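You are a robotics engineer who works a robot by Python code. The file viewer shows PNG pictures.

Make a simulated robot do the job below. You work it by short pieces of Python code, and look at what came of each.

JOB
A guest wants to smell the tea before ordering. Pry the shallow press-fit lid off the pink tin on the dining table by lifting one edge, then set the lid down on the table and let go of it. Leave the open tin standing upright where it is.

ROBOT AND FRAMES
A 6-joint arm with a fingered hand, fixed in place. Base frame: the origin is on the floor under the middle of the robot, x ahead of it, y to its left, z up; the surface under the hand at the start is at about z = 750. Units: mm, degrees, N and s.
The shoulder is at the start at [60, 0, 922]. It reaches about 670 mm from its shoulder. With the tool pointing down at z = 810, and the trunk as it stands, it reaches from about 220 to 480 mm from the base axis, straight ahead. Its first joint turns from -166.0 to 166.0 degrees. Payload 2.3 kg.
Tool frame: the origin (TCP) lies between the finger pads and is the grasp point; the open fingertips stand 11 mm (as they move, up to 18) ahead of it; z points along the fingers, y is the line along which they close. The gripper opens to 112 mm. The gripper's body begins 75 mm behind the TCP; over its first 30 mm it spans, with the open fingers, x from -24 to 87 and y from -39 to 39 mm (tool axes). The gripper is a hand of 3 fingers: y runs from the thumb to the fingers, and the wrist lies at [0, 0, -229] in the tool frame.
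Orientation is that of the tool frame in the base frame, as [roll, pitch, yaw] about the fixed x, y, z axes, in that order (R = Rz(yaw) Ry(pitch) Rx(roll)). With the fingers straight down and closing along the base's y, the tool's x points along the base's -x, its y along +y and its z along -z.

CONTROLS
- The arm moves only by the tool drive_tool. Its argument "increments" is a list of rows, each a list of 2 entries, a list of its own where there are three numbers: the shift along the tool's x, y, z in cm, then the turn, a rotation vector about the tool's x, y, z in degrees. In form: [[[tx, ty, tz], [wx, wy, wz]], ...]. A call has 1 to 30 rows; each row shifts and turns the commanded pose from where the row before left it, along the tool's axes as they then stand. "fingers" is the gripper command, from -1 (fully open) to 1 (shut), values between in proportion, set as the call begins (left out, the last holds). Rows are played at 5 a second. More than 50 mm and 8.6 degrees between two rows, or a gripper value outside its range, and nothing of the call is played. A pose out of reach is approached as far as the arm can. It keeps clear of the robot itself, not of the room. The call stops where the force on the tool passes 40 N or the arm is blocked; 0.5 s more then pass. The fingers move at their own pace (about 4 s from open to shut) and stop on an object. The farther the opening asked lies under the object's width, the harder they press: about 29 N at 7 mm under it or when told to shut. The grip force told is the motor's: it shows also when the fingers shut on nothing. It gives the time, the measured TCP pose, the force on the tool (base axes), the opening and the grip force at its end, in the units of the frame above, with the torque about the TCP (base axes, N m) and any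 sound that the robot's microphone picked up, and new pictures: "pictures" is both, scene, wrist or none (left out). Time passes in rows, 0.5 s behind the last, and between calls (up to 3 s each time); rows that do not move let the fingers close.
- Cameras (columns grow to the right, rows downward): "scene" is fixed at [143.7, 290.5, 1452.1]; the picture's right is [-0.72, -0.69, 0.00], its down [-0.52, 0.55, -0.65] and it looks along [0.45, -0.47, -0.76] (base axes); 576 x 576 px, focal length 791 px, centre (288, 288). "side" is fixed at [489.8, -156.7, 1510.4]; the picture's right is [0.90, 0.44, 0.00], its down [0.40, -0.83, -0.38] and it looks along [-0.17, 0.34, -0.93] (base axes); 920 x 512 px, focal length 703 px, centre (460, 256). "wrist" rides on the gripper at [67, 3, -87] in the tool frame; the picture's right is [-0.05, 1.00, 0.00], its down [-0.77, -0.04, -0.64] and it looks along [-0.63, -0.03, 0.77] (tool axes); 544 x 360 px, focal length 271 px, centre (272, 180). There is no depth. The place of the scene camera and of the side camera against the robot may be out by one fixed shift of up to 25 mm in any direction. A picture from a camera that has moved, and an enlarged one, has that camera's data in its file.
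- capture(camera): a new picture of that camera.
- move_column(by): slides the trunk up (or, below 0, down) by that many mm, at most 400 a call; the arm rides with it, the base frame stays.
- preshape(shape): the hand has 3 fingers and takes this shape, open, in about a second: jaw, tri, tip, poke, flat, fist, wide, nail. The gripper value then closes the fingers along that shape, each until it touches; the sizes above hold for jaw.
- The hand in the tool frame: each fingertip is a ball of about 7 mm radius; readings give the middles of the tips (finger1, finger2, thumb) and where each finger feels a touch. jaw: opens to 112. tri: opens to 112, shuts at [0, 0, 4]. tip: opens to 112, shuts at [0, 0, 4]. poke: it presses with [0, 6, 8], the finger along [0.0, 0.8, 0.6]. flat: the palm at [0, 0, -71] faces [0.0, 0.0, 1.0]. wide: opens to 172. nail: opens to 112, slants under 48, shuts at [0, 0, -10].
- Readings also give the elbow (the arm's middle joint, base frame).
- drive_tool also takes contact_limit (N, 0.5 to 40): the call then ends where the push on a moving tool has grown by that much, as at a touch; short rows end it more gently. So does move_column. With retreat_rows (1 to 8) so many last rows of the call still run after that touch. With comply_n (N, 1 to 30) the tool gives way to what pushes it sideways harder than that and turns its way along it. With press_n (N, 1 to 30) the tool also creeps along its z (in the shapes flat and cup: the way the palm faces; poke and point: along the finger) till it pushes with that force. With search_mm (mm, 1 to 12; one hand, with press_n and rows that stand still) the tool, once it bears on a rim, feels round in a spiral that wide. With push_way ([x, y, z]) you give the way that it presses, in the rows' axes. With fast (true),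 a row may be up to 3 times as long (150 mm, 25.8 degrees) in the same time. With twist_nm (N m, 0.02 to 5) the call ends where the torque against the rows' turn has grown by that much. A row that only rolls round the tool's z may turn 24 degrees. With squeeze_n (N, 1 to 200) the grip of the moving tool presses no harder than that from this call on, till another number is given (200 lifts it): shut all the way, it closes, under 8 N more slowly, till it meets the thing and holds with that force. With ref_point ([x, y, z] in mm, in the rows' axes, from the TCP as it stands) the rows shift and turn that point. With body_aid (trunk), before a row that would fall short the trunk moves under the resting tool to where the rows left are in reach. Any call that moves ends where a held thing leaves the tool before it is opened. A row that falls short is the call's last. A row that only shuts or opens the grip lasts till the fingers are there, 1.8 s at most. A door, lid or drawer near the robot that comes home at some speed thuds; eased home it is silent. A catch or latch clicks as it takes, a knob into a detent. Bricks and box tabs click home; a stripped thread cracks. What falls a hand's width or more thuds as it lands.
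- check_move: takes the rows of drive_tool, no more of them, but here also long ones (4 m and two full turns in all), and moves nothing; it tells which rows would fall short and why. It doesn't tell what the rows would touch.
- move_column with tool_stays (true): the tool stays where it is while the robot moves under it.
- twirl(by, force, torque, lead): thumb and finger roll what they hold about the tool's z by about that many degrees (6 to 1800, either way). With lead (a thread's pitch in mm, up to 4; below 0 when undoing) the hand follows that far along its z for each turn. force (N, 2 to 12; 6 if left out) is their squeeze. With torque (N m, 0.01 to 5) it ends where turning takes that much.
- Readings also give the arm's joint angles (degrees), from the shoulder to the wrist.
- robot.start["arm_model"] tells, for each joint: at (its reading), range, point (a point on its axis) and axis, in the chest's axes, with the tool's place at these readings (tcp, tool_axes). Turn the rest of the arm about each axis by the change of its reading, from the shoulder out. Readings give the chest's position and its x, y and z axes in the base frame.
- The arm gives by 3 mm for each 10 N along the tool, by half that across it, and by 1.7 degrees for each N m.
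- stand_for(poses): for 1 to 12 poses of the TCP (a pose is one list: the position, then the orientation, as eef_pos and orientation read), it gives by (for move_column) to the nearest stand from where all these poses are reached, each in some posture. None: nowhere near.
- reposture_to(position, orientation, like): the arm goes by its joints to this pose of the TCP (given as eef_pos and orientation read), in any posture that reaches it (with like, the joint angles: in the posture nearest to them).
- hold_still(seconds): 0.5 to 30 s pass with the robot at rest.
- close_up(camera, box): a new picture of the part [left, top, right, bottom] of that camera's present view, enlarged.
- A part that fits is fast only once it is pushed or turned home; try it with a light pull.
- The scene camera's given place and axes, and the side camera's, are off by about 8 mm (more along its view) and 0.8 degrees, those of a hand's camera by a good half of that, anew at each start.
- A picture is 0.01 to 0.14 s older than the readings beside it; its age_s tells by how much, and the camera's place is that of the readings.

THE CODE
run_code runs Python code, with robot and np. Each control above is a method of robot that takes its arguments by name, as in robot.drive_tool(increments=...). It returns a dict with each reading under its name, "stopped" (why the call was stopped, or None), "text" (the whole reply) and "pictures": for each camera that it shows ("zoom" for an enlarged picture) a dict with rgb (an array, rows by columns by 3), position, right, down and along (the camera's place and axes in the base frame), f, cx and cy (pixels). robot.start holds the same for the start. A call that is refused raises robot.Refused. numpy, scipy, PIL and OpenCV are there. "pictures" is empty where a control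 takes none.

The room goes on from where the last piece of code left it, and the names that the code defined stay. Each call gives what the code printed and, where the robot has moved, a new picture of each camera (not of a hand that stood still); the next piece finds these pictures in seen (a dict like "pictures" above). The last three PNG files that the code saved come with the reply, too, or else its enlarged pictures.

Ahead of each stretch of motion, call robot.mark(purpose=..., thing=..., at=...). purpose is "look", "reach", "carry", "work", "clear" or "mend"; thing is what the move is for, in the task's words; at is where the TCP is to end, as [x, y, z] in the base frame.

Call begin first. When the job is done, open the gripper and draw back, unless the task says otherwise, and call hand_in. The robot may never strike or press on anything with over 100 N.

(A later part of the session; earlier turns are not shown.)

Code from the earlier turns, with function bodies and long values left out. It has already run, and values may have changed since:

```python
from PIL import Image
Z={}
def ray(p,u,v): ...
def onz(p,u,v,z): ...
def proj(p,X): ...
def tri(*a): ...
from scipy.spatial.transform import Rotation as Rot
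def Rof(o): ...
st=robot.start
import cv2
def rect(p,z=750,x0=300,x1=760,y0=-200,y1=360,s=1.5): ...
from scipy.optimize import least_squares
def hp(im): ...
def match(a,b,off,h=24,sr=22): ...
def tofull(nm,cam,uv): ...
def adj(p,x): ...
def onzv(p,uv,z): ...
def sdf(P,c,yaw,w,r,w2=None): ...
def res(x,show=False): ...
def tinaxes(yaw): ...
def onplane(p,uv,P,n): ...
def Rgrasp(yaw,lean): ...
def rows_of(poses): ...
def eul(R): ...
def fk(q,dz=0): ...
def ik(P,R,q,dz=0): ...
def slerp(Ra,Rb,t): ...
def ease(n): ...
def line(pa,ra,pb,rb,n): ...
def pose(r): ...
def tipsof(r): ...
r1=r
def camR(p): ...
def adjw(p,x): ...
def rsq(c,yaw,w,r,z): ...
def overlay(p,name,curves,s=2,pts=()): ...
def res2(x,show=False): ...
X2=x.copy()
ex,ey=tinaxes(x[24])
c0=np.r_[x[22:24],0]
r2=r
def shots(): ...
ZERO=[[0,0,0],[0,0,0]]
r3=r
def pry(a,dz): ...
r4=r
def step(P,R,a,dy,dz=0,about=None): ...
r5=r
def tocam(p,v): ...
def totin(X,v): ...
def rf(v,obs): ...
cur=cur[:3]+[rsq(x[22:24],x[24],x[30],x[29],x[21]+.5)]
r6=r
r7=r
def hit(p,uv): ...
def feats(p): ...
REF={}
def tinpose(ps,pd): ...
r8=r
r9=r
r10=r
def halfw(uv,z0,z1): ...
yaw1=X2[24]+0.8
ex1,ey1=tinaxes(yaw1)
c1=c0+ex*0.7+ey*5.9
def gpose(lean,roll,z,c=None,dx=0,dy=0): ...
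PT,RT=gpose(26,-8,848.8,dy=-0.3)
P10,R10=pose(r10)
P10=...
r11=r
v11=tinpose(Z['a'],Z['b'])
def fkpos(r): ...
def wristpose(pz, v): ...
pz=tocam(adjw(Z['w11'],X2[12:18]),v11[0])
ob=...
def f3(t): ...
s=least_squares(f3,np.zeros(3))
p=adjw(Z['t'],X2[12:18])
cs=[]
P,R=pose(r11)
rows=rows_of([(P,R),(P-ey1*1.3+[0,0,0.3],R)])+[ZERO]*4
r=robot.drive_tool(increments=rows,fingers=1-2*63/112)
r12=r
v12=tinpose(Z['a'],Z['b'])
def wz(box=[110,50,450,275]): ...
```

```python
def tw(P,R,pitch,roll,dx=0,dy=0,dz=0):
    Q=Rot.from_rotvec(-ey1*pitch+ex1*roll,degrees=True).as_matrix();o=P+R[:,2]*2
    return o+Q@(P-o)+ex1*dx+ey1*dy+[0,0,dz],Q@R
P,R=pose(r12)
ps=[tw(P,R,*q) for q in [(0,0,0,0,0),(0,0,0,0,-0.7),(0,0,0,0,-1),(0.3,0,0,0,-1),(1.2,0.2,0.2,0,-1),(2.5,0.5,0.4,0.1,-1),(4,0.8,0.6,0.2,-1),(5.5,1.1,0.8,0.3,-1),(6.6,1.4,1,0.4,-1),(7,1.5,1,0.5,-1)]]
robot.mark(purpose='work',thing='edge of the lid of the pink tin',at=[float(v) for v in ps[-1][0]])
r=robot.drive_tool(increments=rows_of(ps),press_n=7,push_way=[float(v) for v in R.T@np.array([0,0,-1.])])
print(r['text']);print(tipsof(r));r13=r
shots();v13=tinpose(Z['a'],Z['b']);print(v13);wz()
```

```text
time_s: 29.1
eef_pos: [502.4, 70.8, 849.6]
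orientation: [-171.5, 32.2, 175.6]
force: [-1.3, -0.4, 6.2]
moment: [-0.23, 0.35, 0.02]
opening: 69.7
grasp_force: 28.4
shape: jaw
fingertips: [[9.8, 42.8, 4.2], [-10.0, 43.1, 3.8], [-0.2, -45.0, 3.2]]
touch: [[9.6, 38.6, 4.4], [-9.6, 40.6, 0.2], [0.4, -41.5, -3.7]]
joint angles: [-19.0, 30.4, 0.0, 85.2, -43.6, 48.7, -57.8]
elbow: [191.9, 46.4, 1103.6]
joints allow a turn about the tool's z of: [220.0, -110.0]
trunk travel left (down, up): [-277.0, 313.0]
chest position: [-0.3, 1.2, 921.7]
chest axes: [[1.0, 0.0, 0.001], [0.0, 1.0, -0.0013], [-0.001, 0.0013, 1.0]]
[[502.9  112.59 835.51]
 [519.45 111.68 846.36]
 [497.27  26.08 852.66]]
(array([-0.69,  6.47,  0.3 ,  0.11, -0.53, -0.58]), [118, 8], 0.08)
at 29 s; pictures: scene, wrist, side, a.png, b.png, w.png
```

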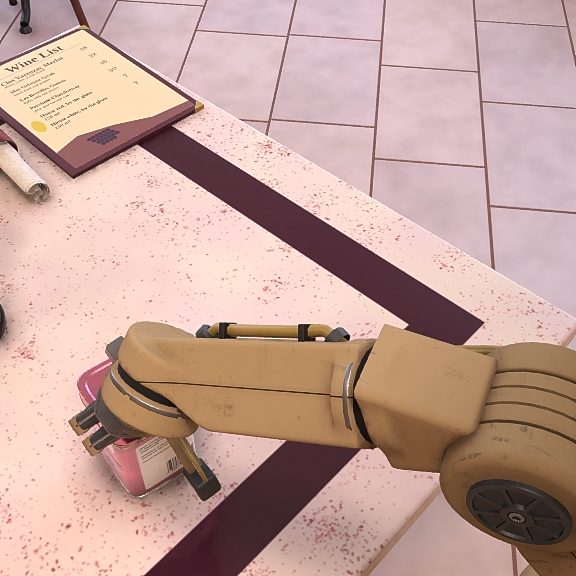

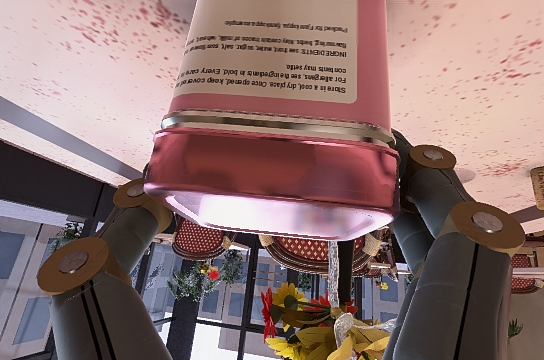

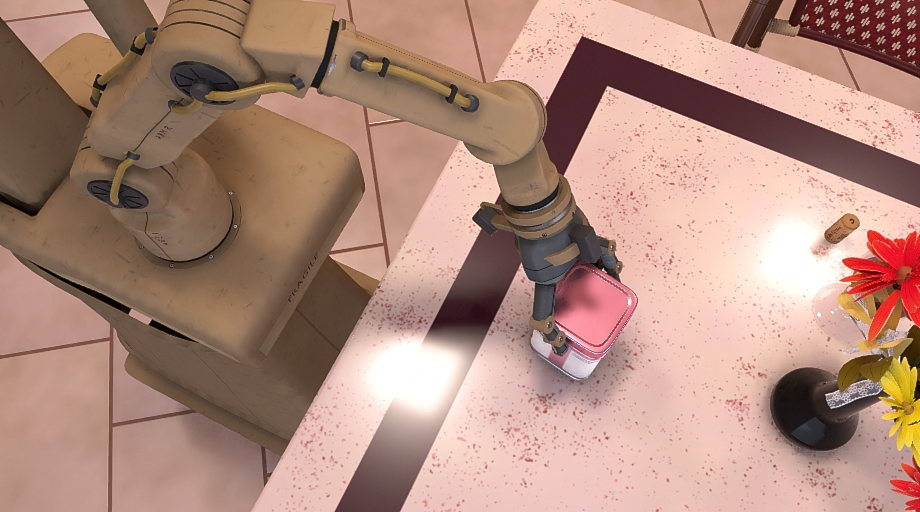

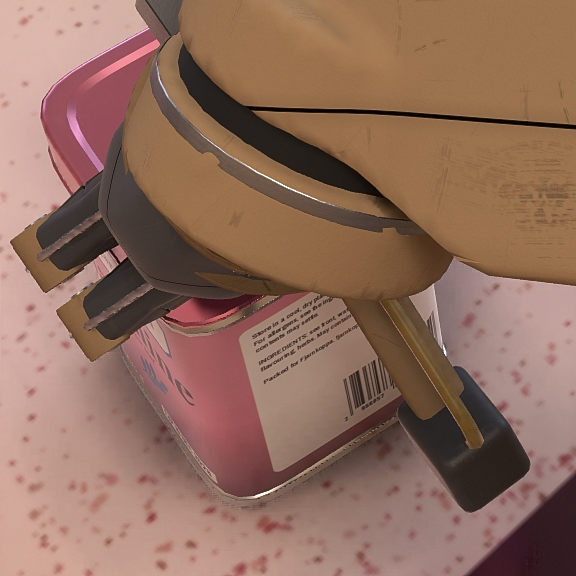

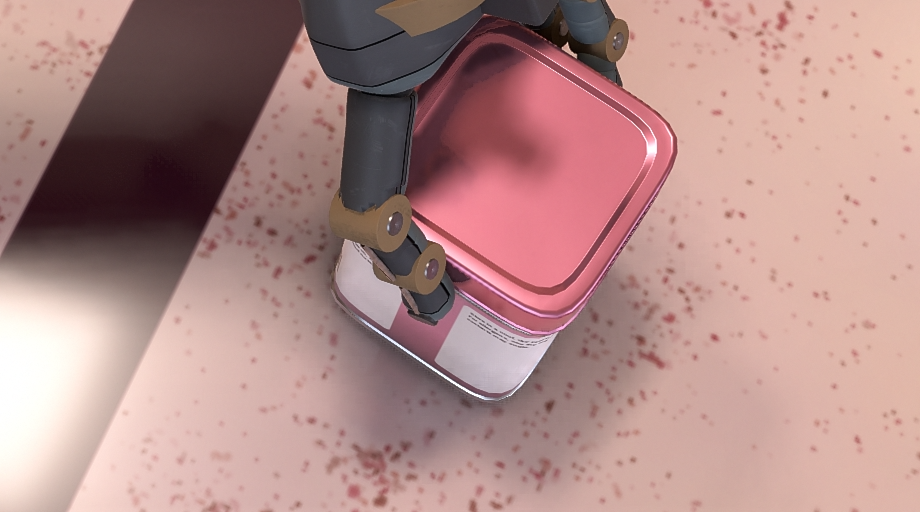

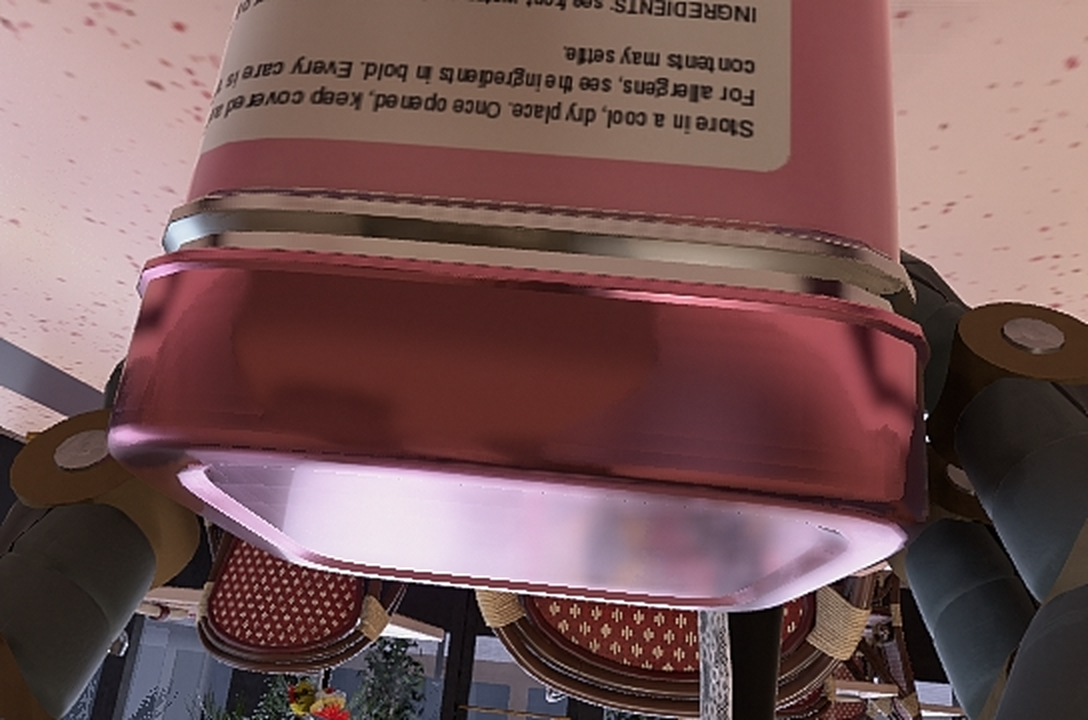

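```python
Z['w13']=Z['w']
def face(p,half,y0=-30,y1=30,z0=828,z1=872,s=12):
    ys=np.arange(y0,y1,1/s);zs=np.arange(z1,z0,-1/s);Zg,Yg=np.meshgrid(zs,ys,indexing='ij')
    hh=np.where(Zg>848.3,37.9,np.where(Zg>843,37,36.0))
    X=c0-ex*hh[...,None]-ey*Yg[...,None]+np.array([0,0,1.])*Zg[...,None]
    uv=proj(p,X).astype(np.float32);return cv2.remap(p['rgb'],uv[...,0]-.5,uv[...,1]-.5,cv2.INTER_CUBIC)
Z['s13']=robot.close_up(camera='scene',box=[100,410,180,490])['pictures']['zoom']
A=face(tocam(adjw(Z['w11'],X2[12:18]),v11[0]),0,y0=-22,y1=22);B=face(tocam(adjw(Z['w13'],X2[12:18]),v13[0]),0,y0=-22,y1=22)
Cc=face(adj(Z['sce'],X2[0:6]),0,y0=-34,y1=10);D=face(tocam(adj(Z['s13'],X2[0:6]),v13[0]),0,y0=-34,y1=10)
Image.fromarray(np.vstack([np.hstack([A,B]),np.hstack([Cc,D])])).save('cmp.png')
```

```text
at 29 s; pictures: cmp.png
```

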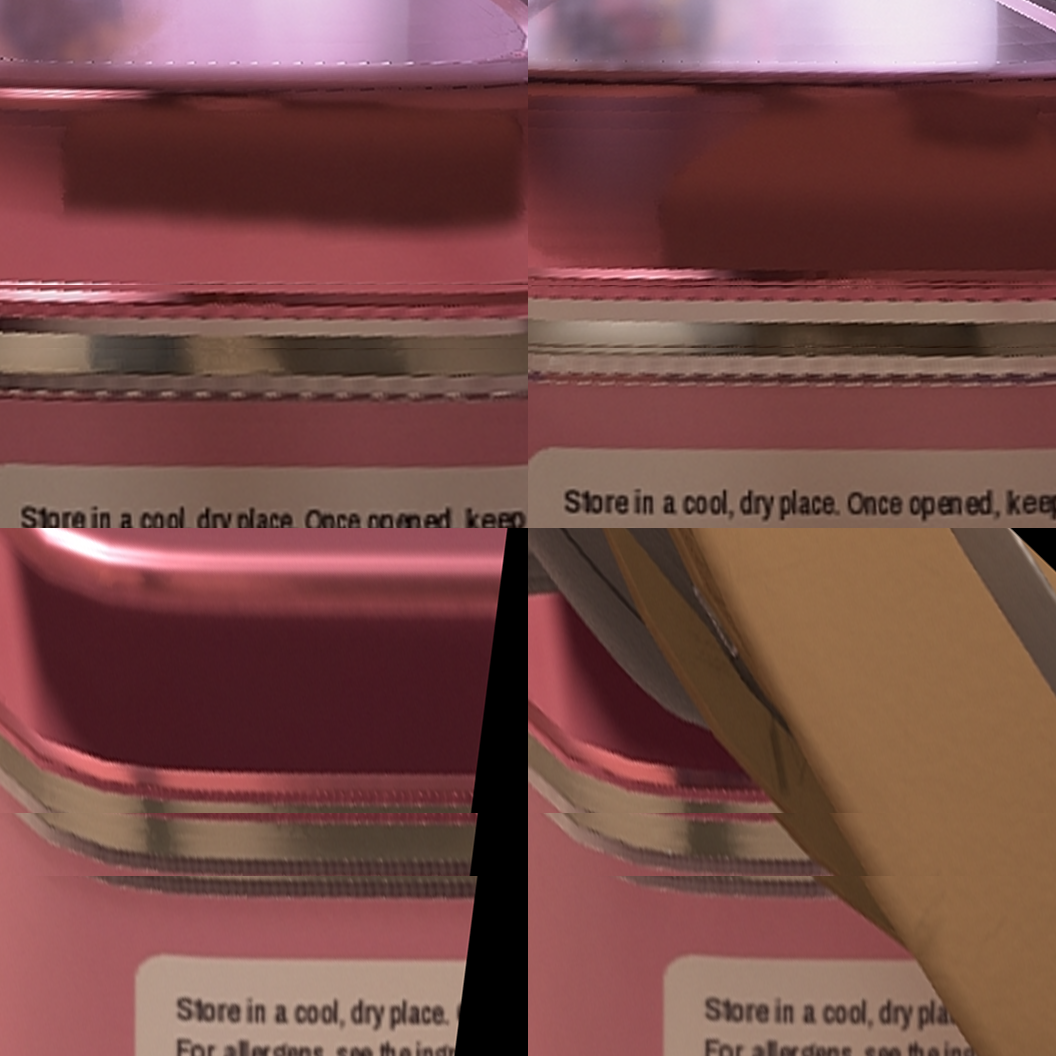

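```python
Z['s13b']=Z['a'];Z['d13']=Z['b']
from scipy.ndimage import map_coordinates
def prof(p,base,along,ts,zs):
    T,Zg=np.meshgrid(ts,zs);X=base+along*T[...,None]+np.array([0,0,1.])*Zg[...,None];uv=proj(p,X)
    im=p['rgb'].astype(float);ch=(im[...,0]-im[...,1])/(im[...,0]+im[...,1]+1)
    return map_coordinates(ch,[uv[...,1]-.5,uv[...,0]-.5],order=1).mean(1)
zs=np.arange(832,856,.05)
sts=[('start',Z['sc'],np.zeros(6))]+[(a,Z[a],tinpose(Z[a],Z[b])[0]) for a,b in (('sc1','sd1'),('s5','d5'),('s6','d6'),('s7','d7'),('s13b','d13'))]
for nm,p,v in sts:
    q=tocam(adj(p,X2[0:6]),v);o=[]
    for base,al,ts in ((c0-ex*37.5,ey,np.arange(17,24,.3)),(c0-ex*37.5,ey,np.arange(-15,-5,.3)),(c0+ey*37.5,ex,np.arange(-26,-21,.3))):
        f=prof(q,base,al,ts,zs)-0.2;k=np.where(f[:-1]*f[1:]<0)[0];o.append(zs[k])
    print(nm,*o)
for nm,p,v in [('start',Z['sd'],np.zeros(6)),('13',Z['d13'],v13[0])]:
    overlay(tocam(adj(p,X2[6:12]),v),nm+'.png',cur[:2],2)
```

```text
start [838.9  844.9  848.55] [838.6  844.65 847.95] [847.05]
sc1 [838.9 844.9 848.6] [838.55 844.7  847.8 ] [847.05]
s5 [838.85 845.05 848.6 ] [838.5  844.8  847.65] [841.5  843.2  847.45]
s6 [838.85 845.05 848.6 ] [838.55 844.8  847.75] [842.3  842.85 847.55]
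s7 [838.85 845.05 848.6 ] [838.55 844.85 847.85] [841.15 843.35 847.7 ]
s13b [838.85 844.75 848.55] [] []
at 29 s; pictures: start.png, 13.png
```

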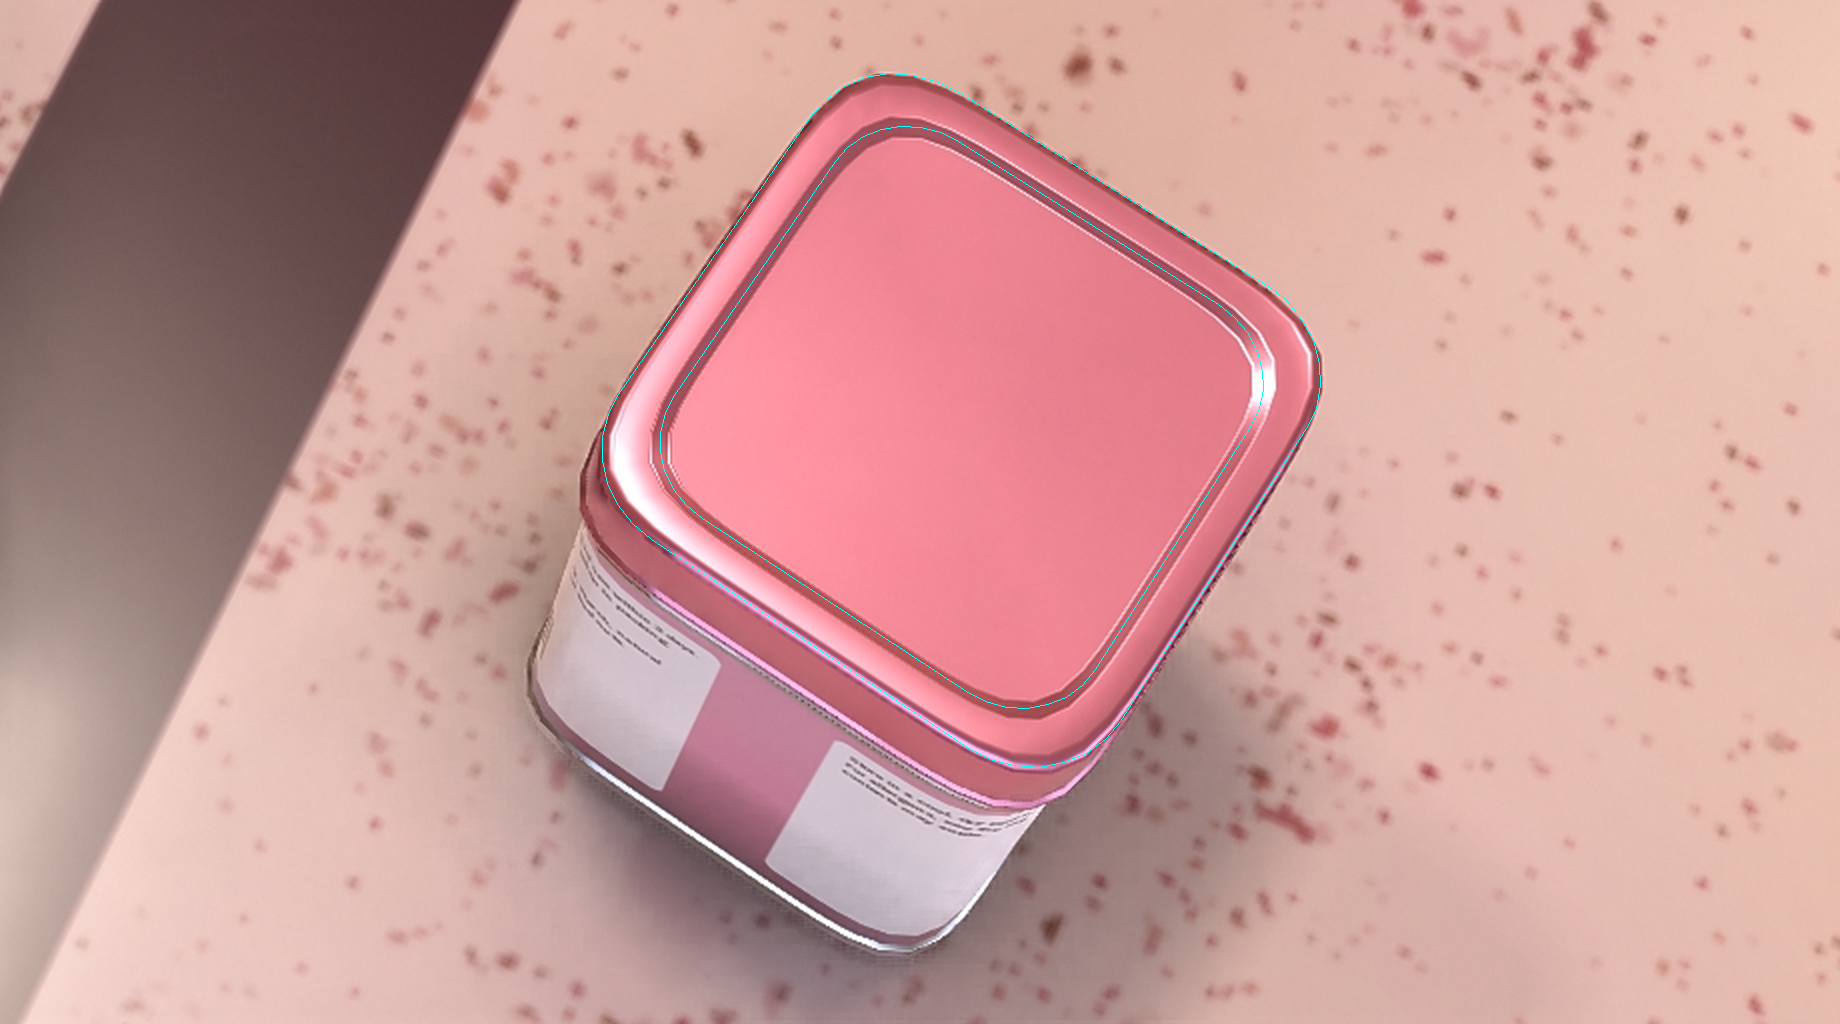

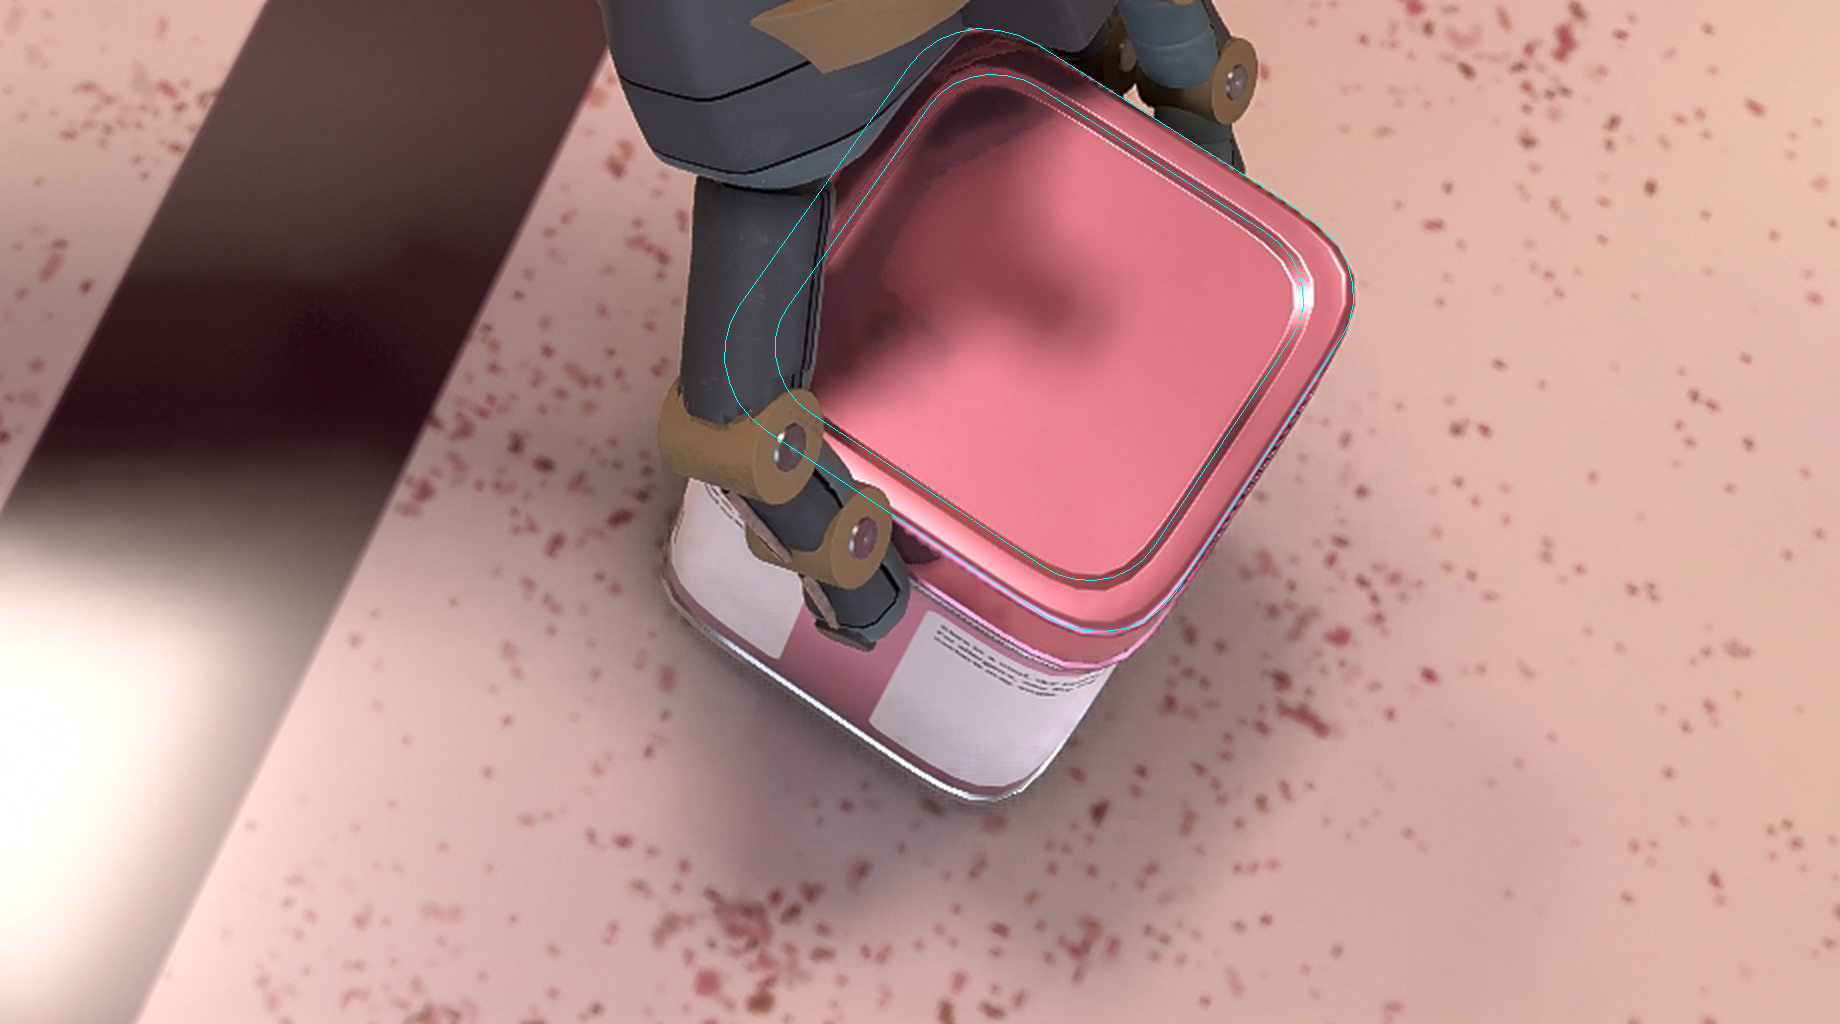

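```python
P,R=pose(r13)
ps=[tw(P,R,*q) for q in [(0,0,0,0,0),(0.2,0.1,0,0,0),(0.6,0.5,0,0.3,0),(1.3,1.3,0,0.7,0),(2.1,2.2,0,1.2,0),(2.9,3.1,0,1.7,0),(3.7,3.8,0,2.1,0),(4.5,4.3,0,2.4,0),(5,4.5,0,2.5,0)]]
robot.mark(purpose='work',thing='edge of the lid of the pink tin',at=[float(v) for v in ps[-1][0]])
r=robot.drive_tool(increments=rows_of(ps),press_n=11,push_way=[float(v) for v in R.T@np.array([0,0,-1.])])
print(r['text']);print(tipsof(r));r14=r
shots();v14=tinpose(Z['a'],Z['b']);print(v14);wz()
```

```text
time_s: 31.2
eef_pos: [502.0, 72.4, 848.9]
orientation: [-175.3, 37.3, 173.5]
force: [-0.8, -4.4, 11.3]
moment: [-0.72, 0.52, 0.15]
opening: 69.7
grasp_force: 27.1
shape: jaw
fingertips: [[9.2, 41.8, 4.0], [-9.8, 42.9, 5.2], [-0.1, -45.8, 2.4]]
touch: [[9.5, 37.4, 3.3], [-11.0, 40.2, 2.4], [-0.6, -42.9, -15.1]]
joint angles: [-19.0, 26.9, 0.0, 94.1, -48.1, 37.5, -44.4]
elbow: [180.5, 40.9, 1114.0]
joints allow a turn about the tool's z of: [210.0, -130.0]
trunk travel left (down, up): [-277.0, 313.0]
chest position: [-1.1, 0.6, 921.7]
chest axes: [[1.0, 0.0, 0.0016], [0.0, 1.0, -0.0006], [-0.0016, 0.0006, 1.0]]
[[503.87 113.79 837.43]
 [519.77 112.98 847.92]
 [496.07  26.94 850.04]]
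(array([-1.27,  5.73,  1.59,  2.13, -1.13, -1.27]), [86, 5], 0.07)
at 31 s; pictures: scene, wrist, side, a.png, b.png, w.png
```

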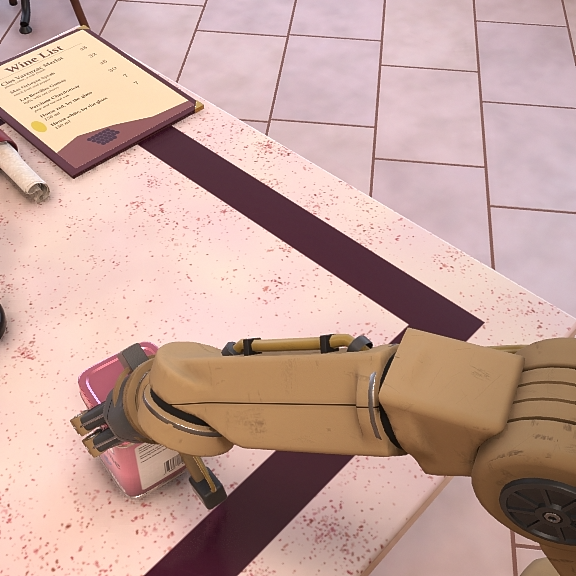

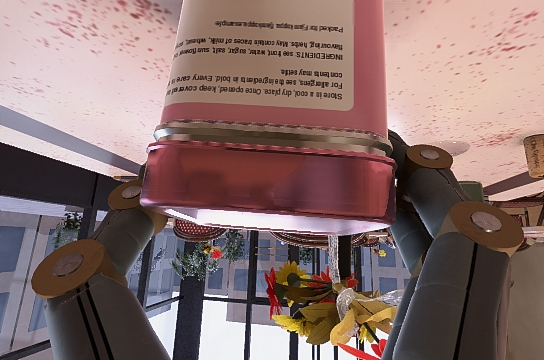

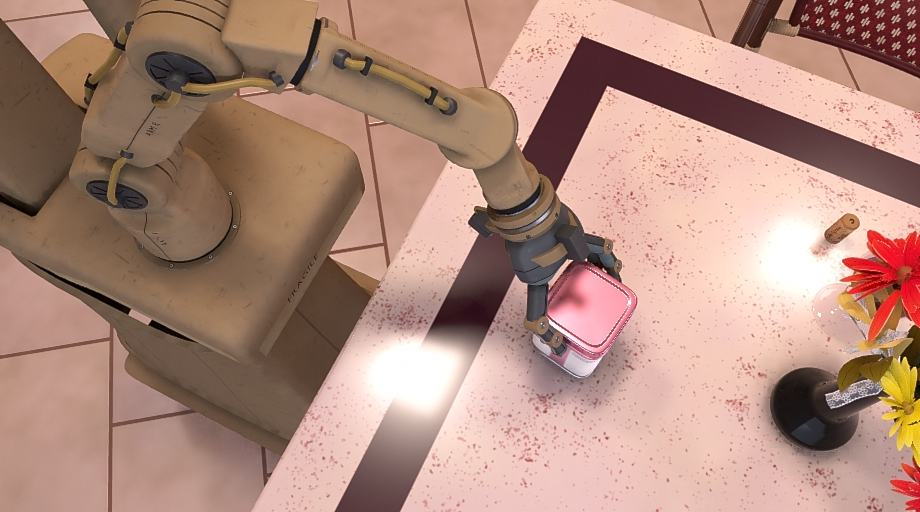

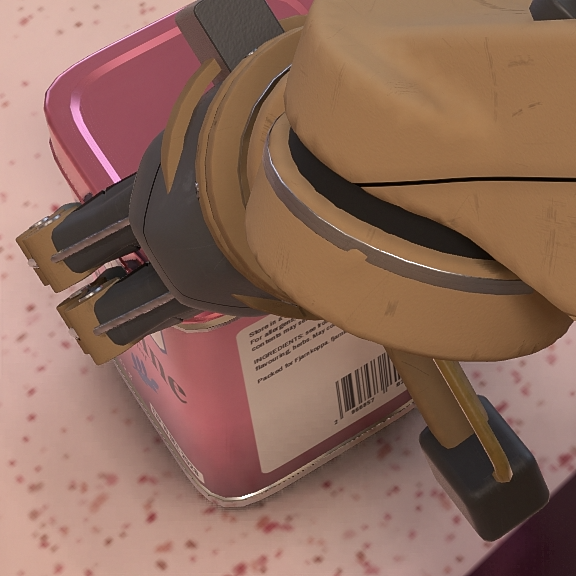

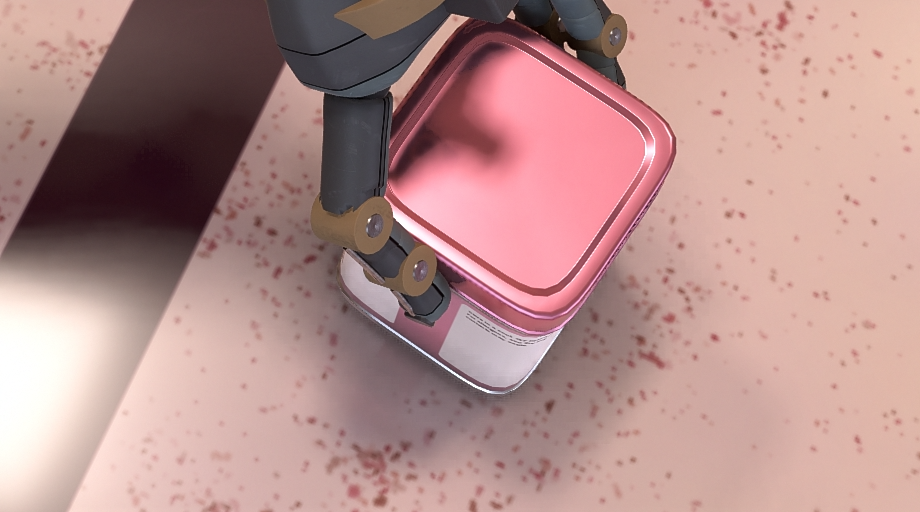

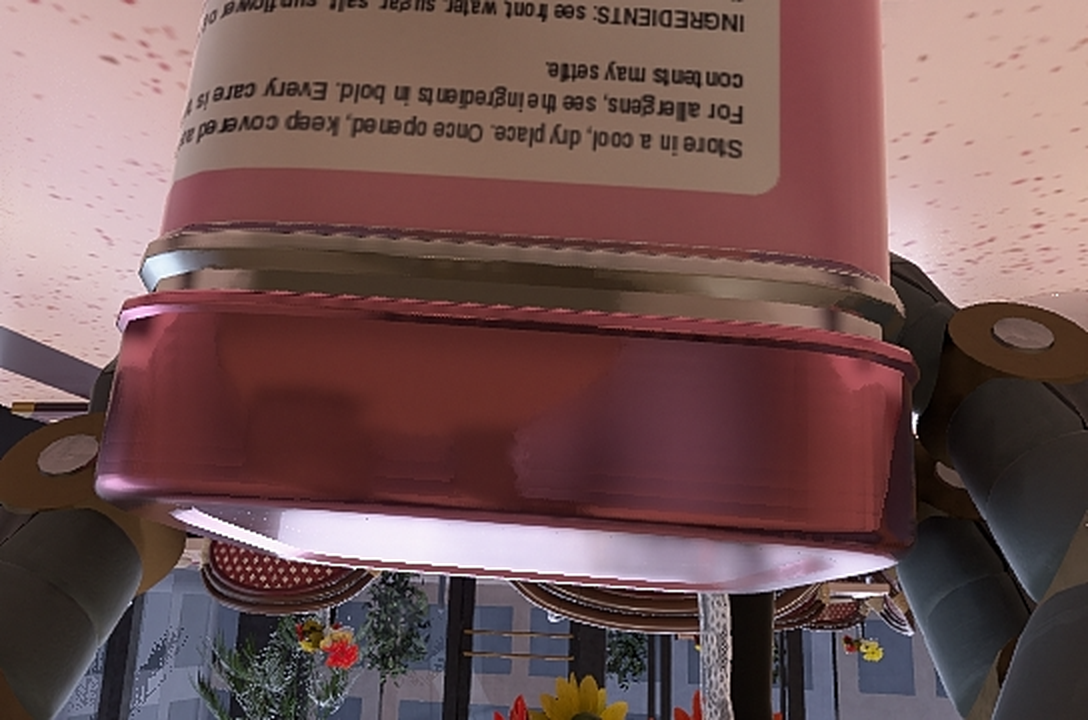

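```python
P,R=pose(r14)
ps=[tw(P,R,*q) for q in [(0,0,0,0,0),(0.2,-0.8,0,-0.4,0.3),(0.5,-2,0,-1,0.9),(0.9,-3.2,0,-1.6,1.4),(1.5,-4,0,-2,1.8),(2.3,-4.3,0.2,-2.1,2.2),(3.1,-4.3,0.4,-2.1,2.6),(3.9,-4.3,0.6,-2.1,3.0),(4.7,-4.3,0.8,-2.1,3.4),(5.4,-4.3,1,-2.1,3.7),(6,-4.3,1.2,-2.1,3.9)]]
robot.mark(purpose='work',thing='edge of the lid of the pink tin',at=[float(v) for v in ps[-1][0]])
r=robot.drive_tool(increments=rows_of(ps)+[ZERO]*2)
print(r['text']);print(tipsof(r));r15=r
shots();v15=tinpose(Z['a'],Z['b']);print(v15);wz()
```

```text
time_s: 33.7
eef_pos: [504.9, 71.8, 850.8]
orientation: [-170.7, 43.3, 176.2]
force: [-1.7, -0.4, 4.0]
mean force: [-2.1, -0.63, 3.8]
moment: [-0.07, 0.41, -0.02]
opening: 70.2
grasp_force: 29.1
shape: jaw
fingertips: [[9.7, 41.7, 2.8], [-9.8, 42.8, 5.5], [-0.2, -44.4, 2.1]]
touch: [[9.7, 38.9, 4.3], [-11.0, 39.9, 1.5], [0.1, -41.0, -0.2]]
joint angles: [-21.9, 26.0, 0.0, 100.2, -68.2, 35.7, -23.4]
elbow: [176.5, 45.3, 1114.0]
joints allow a turn about the tool's z of: [190.0, -150.0]
trunk travel left (down, up): [-277.0, 313.0]
chest position: [-1.0, 1.6, 922.1]
chest axes: [[1.0, 0.0, 0.0011], [0.0, 1.0, -0.0014], [-0.0011, 0.0014, 1.0]]
[[507.06 112.45 837.23]
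 [523.2  112.02 848.54]
 [498.63  27.96 854.65]]
(array([  71.08,    6.43, -152.24,  -50.15,    0.93, -122.59]), [4, 3], 3.61)
at 34 s; pictures: scene, wrist, side, a.png, b.png, w.png
```

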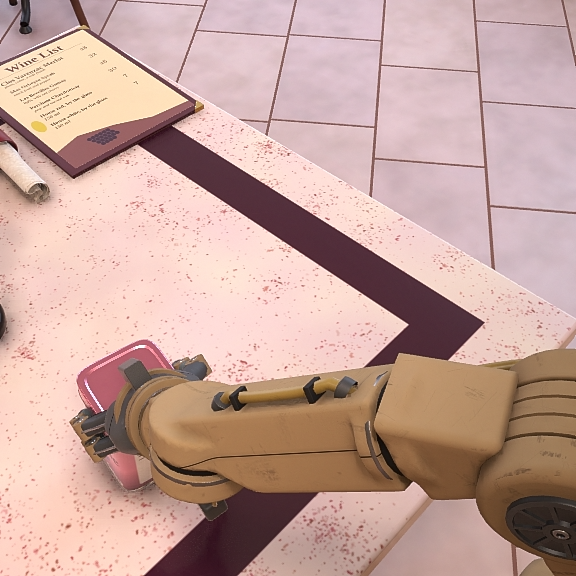

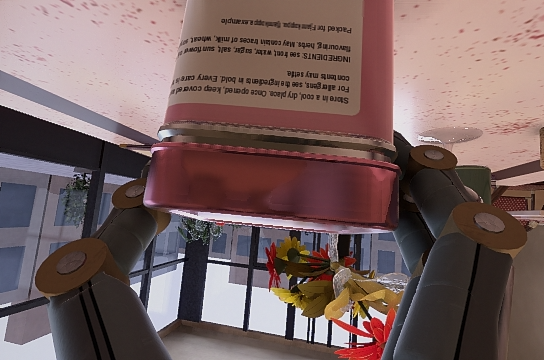

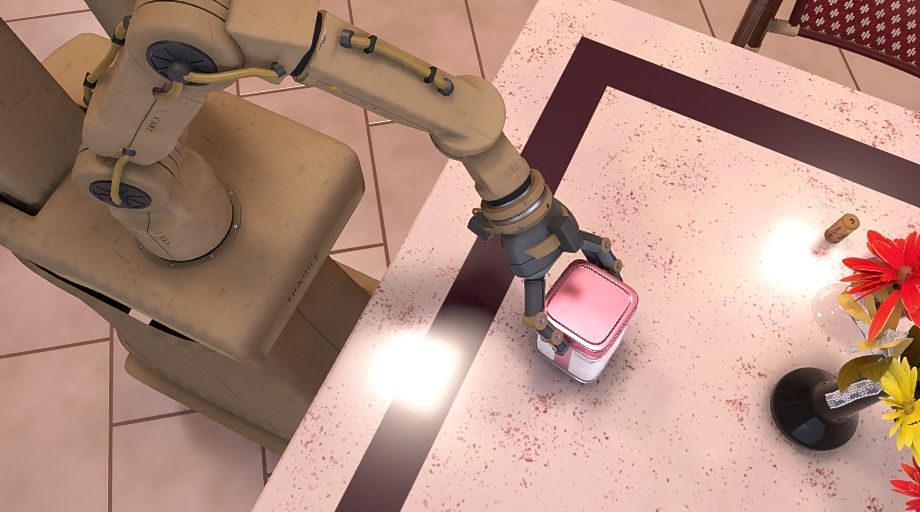

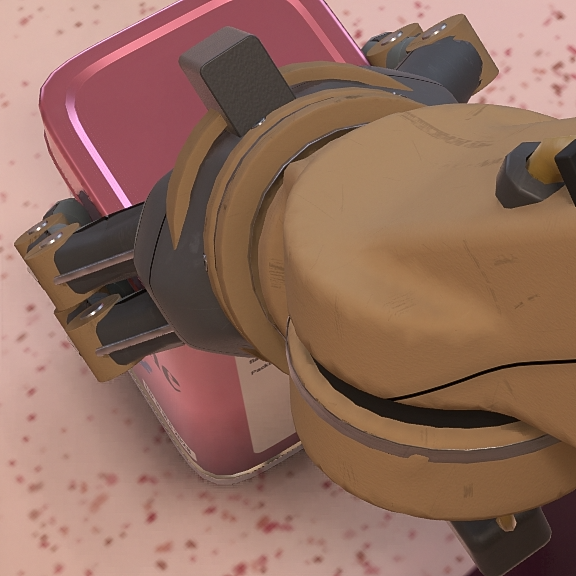

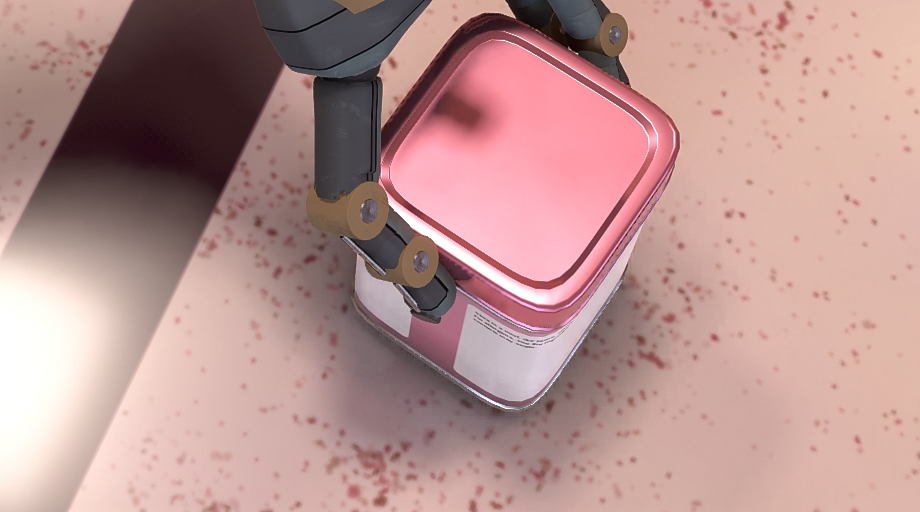

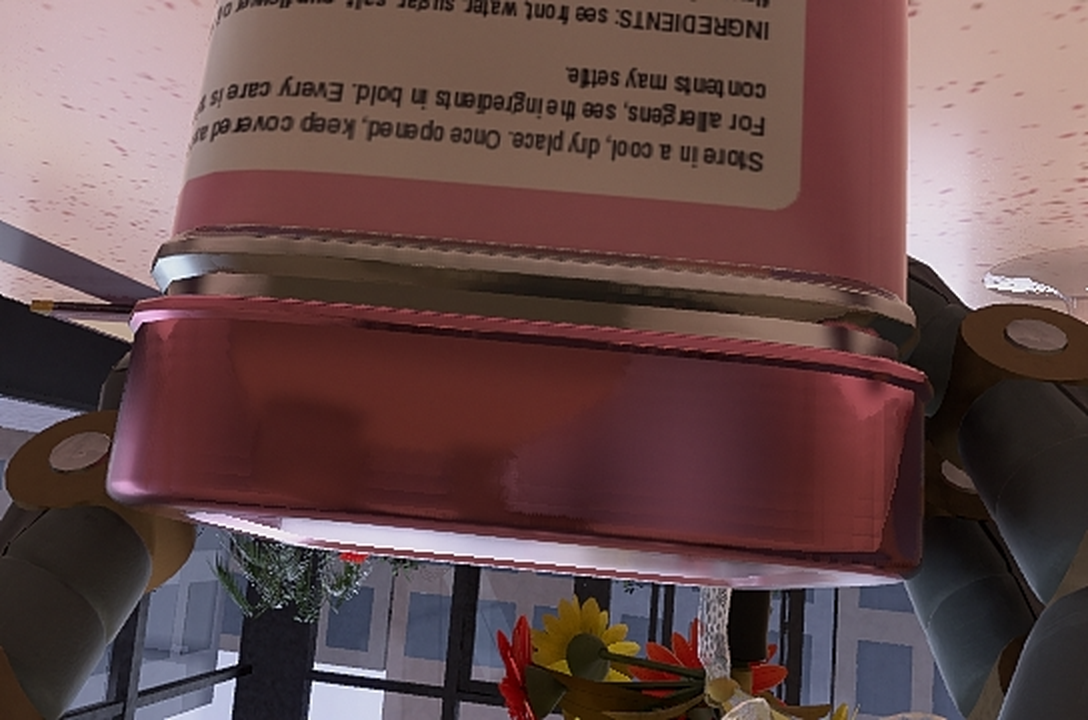

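```python
x=X2
obs=[(adj(Z['a'],x[0:6]),'ring',[(72,105),(100,160),(150,38),(88,74)]),
     (adj(Z['a'],x[0:6]),'top',[(38,95),(55,65),(120,27),(345,28)]),
     (adj(Z['a'],x[0:6]),'bot',[(228,487),(280,462),(170,442)]),
     (adj(Z['b'],x[6:12]),'ring',[(495,35),(575,77),(652,135),(612,212),(540,284),(465,238),(388,180)]),
     (adj(Z['b'],x[6:12]),'bot',[(352,305),(365,325),(440,373),(512,413),(540,402),(585,338),(627,272)])]
s=least_squares(rf,np.array([0,6,2,0,-4,0.]),args=(obs,));print(s.x,np.std(s.fun));v15=s.x
def clear(lean,roll,dx,h2=5.3,rc=14):
    R=Rot.from_euler('x',roll,degrees=True).as_matrix()@Rgrasp(0,lean)
    out=[]
    f2=R@np.array([-10,42.5,0.]);z0=-h2-f2[2]
    for tx,sg in ((10,1),(0,-1)):
        def pts(y):
            return [(np.array([dx,0,z0])+R@np.array([tx,sg*(y+o),-l]),rr) for l,o,rr in [(0,0,7)]+[(l,l*3.3/18,5.6) for l in range(2,18)]+[(l,3.3+(l-18)*.09,8) for l in range(18,46)]]
        y=min(np.arange(30,50,.05),key=lambda y:abs(sdf((np.array([dx,0,z0])+R@np.array([tx,sg*y,0]))[None],np.zeros(2),0,34,max(rc-3,0.1))[0]-7))
        p=pts(y)
        cl=min(np.hypot(max(sdf(q[None],np.zeros(2),0,38,rc)[0],0),max(-q[2],q[2]-18,0))-rr for q,rr in p)
        out.append((p[0][0].round(1).tolist(),round(float(cl),1)))
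    return out
for a in [(26,-8,0),(40,0,-17),(40,2,-17),(40,2,-20),(45,1.5,-18),(48,1.5,-17),(48,3,-17),(48,1.5,-20),(55,1,-17),(35,3,-20)]:
    print(a,clear(*a),[q[1] for q in clear(*a,rc=1)])
for dz in (0,-80):
  q=np.array(r15['joint angles'])
  for lean,roll in ((40,-7),(42,-3),(45,1.5),(48,3),(51,5),(54,7)):
    P,R=gpose(lean,roll,837,dx=-18);q,e=ik(P,R,q,dz);print(dz,lean,roll,q,round(e,1))
```

```text
[-0.71  6.61  2.87  0.36 -5.18 -2.05] 0.5716442315568927
(26, -8, 0) [([-9.0, 41.0, -13.9], 0.5), ([0.0, -41.0, 2.0], -4.0)] [0.5, -4.0]
(40, 0, -17) [([-24.7, 40.9, -18.2], 2.6), ([-17.0, -41.0, -11.7], -1.2)] [-1.0, -1.7]
(40, 2, -17) [([-24.7, 40.9, -18.2], 2.2), ([-17.0, -41.0, -14.6], -0.7)] [-1.6, -1.2]
(40, 2, -20) [([-27.7, 40.4, -18.2], 3.4), ([-20.0, -41.0, -14.6], 0.2)] [-0.7, -1.2]
(45, 1.5, -18) [([-25.1, 40.9, -19.5], 4.2), ([-18.0, -41.0, -14.6], -0.1)] [0.1, -1.2]
(48, 1.5, -17) [([-23.7, 41.0, -20.2], 4.7), ([-17.0, -41.0, -14.9], 0.1)] [0.6, -1.0]
(48, 3, -17) [([-23.7, 41.0, -20.2], 4.5), ([-17.0, -41.0, -17.1], 1.4)] [0.3, -0.2]
(48, 1.5, -20) [([-26.7, 40.6, -20.2], 5.9), ([-20.0, -41.0, -14.9], 1.1)] [2.0, -1.0]
(55, 1, -17) [([-22.7, 41.0, -21.7], 7.2), ([-17.0, -41.0, -14.9], 1.2)] [3.5, -0.8]
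(35, 3, -20) [([-28.2, 40.2, -16.9], 1.9), ([-20.0, -41.0, -15.4], 0.0)] [-2.0, -0.9]
0 40 -7 [-22.56  24.06   0.   103.67 -63.57  35.15 -27.62] 0.0
0 42 -3 [-21.05  22.11   0.   108.19 -68.29  28.4  -17.54] 0.0
0 45 1.5 [-19.55  20.33   0.   113.75 -83.58  21.75   3.33] 0.0
0 48 3 [ -19.65   19.87    0.    117.55 -103.28   21.71   24.24] 0.0
0 51 5 [ -19.56   19.73    0.    121.22 -122.73   23.96   44.02] 0.0
0 54 7 [ -19.56   20.03    0.    124.54 -137.97   28.53   58.55] 0.0
-80 40 -7 [-22.58  17.19   0.    91.29 -49.79  51.36 -54.82] 0.0
-80 42 -3 [-21.08  14.5    0.    96.31 -47.82  43.89 -50.17] 0.0
-80 45 1.5 [-19.58  11.58   0.   102.65 -48.27  34.57 -41.94] 0.0
-80 48 3 [-19.69  10.08   0.   107.23 -55.73  29.33 -30.56] 0.0
-80 51 5 [-19.61   8.8    0.   111.71 -66.88  24.65 -15.47] 0.0
-80 54 7 [-19.61   7.92   0.   115.86 -83.33  21.86   4.01] 0.0
at 34 s; pictures: none, as the robot has not moved
```

```python
P,R=pose(r15)
ps=[tw(P,R,*q) for q in [(0,0,0,0,0),(-1,0,0,0,1),(-2.8,-0.1,0,-0.8,1.2),(-4.6,-0.3,0,-2.2,0.6),(-5.7,-0.4,0,-3,-0.5),(-6,-0.4,0,-3,-1.6)]]
robot.mark(purpose='mend',thing='pink tin',at=[float(v) for v in ps[-1][0]])
r=robot.drive_tool(increments=rows_of(ps));print(r['text']);r16=r
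shots();v16=tinpose(Z['a'],Z['b']);print(v16)
v=v16[0]
if v16[1][0]>20 and abs(v[2])<1.3 and np.abs(v[3:5]).max()<2:
    yaw1=X2[24]+v[5];ex1,ey1=tinaxes(yaw1)
    c1=c0+ex*(v[0]-106*np.radians(v[4]))+ey*(v[1]+106*np.radians(v[3]))
    PT,RT=gpose(44,3,0,dx=-20);PT[2]+=845.2-(PT+RT@np.array([-10,42.5,4]))[2]
    P,R=pose(r)
    robot.mark(purpose='reach',thing='edge of the lid of the pink tin',at=[float(v) for v in PT])
    r=robot.drive_tool(increments=[ZERO]*2+rows_of(line(P,R,PT,RT,8)),fingers=-0.52)
    print(r['text']);print(PT,eul(RT));print(tipsof(r));r17=r
    shots();wz([90,70,470,322])
```

```text
time_s: 34.9
eef_pos: [503.2, 69.4, 850.8]
orientation: [-171.3, 37.9, 175.6]
force: [0.1, 1.2, 6.0]
moment: [0.1, 0.07, -0.02]
opening: 70.1
grasp_force: 29.2
shape: jaw
fingertips: [[9.7, 42.7, 3.9], [-10.2, 42.5, 4.2], [1.1, -44.3, 3.4]]
touch: [[9.7, 39.3, 4.0], [-9.3, 41.2, -1.7], [-0.8, -40.3, -1.7]]
joint angles: [-20.0, 27.4, 0.0, 93.5, -53.0, 40.2, -42.5]
elbow: [183.1, 45.1, 1114.5]
joints allow a turn about the tool's z of: [210.0, -130.0]
trunk travel left (down, up): [-277.0, 313.0]
chest position: [-0.6, 2.0, 922.1]
chest axes: [[1.0, 0.0001, 0.0007], [-0.0001, 1.0, -0.0017], [-0.0007, 0.0017, 1.0]]
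(array([ -5.13,  -7.22,  -4.24,  27.46, -13.07,   3.  ]), [15, 2], 9.5)
at 35 s; pictures: scene, wrist, side, a.png, b.png
```

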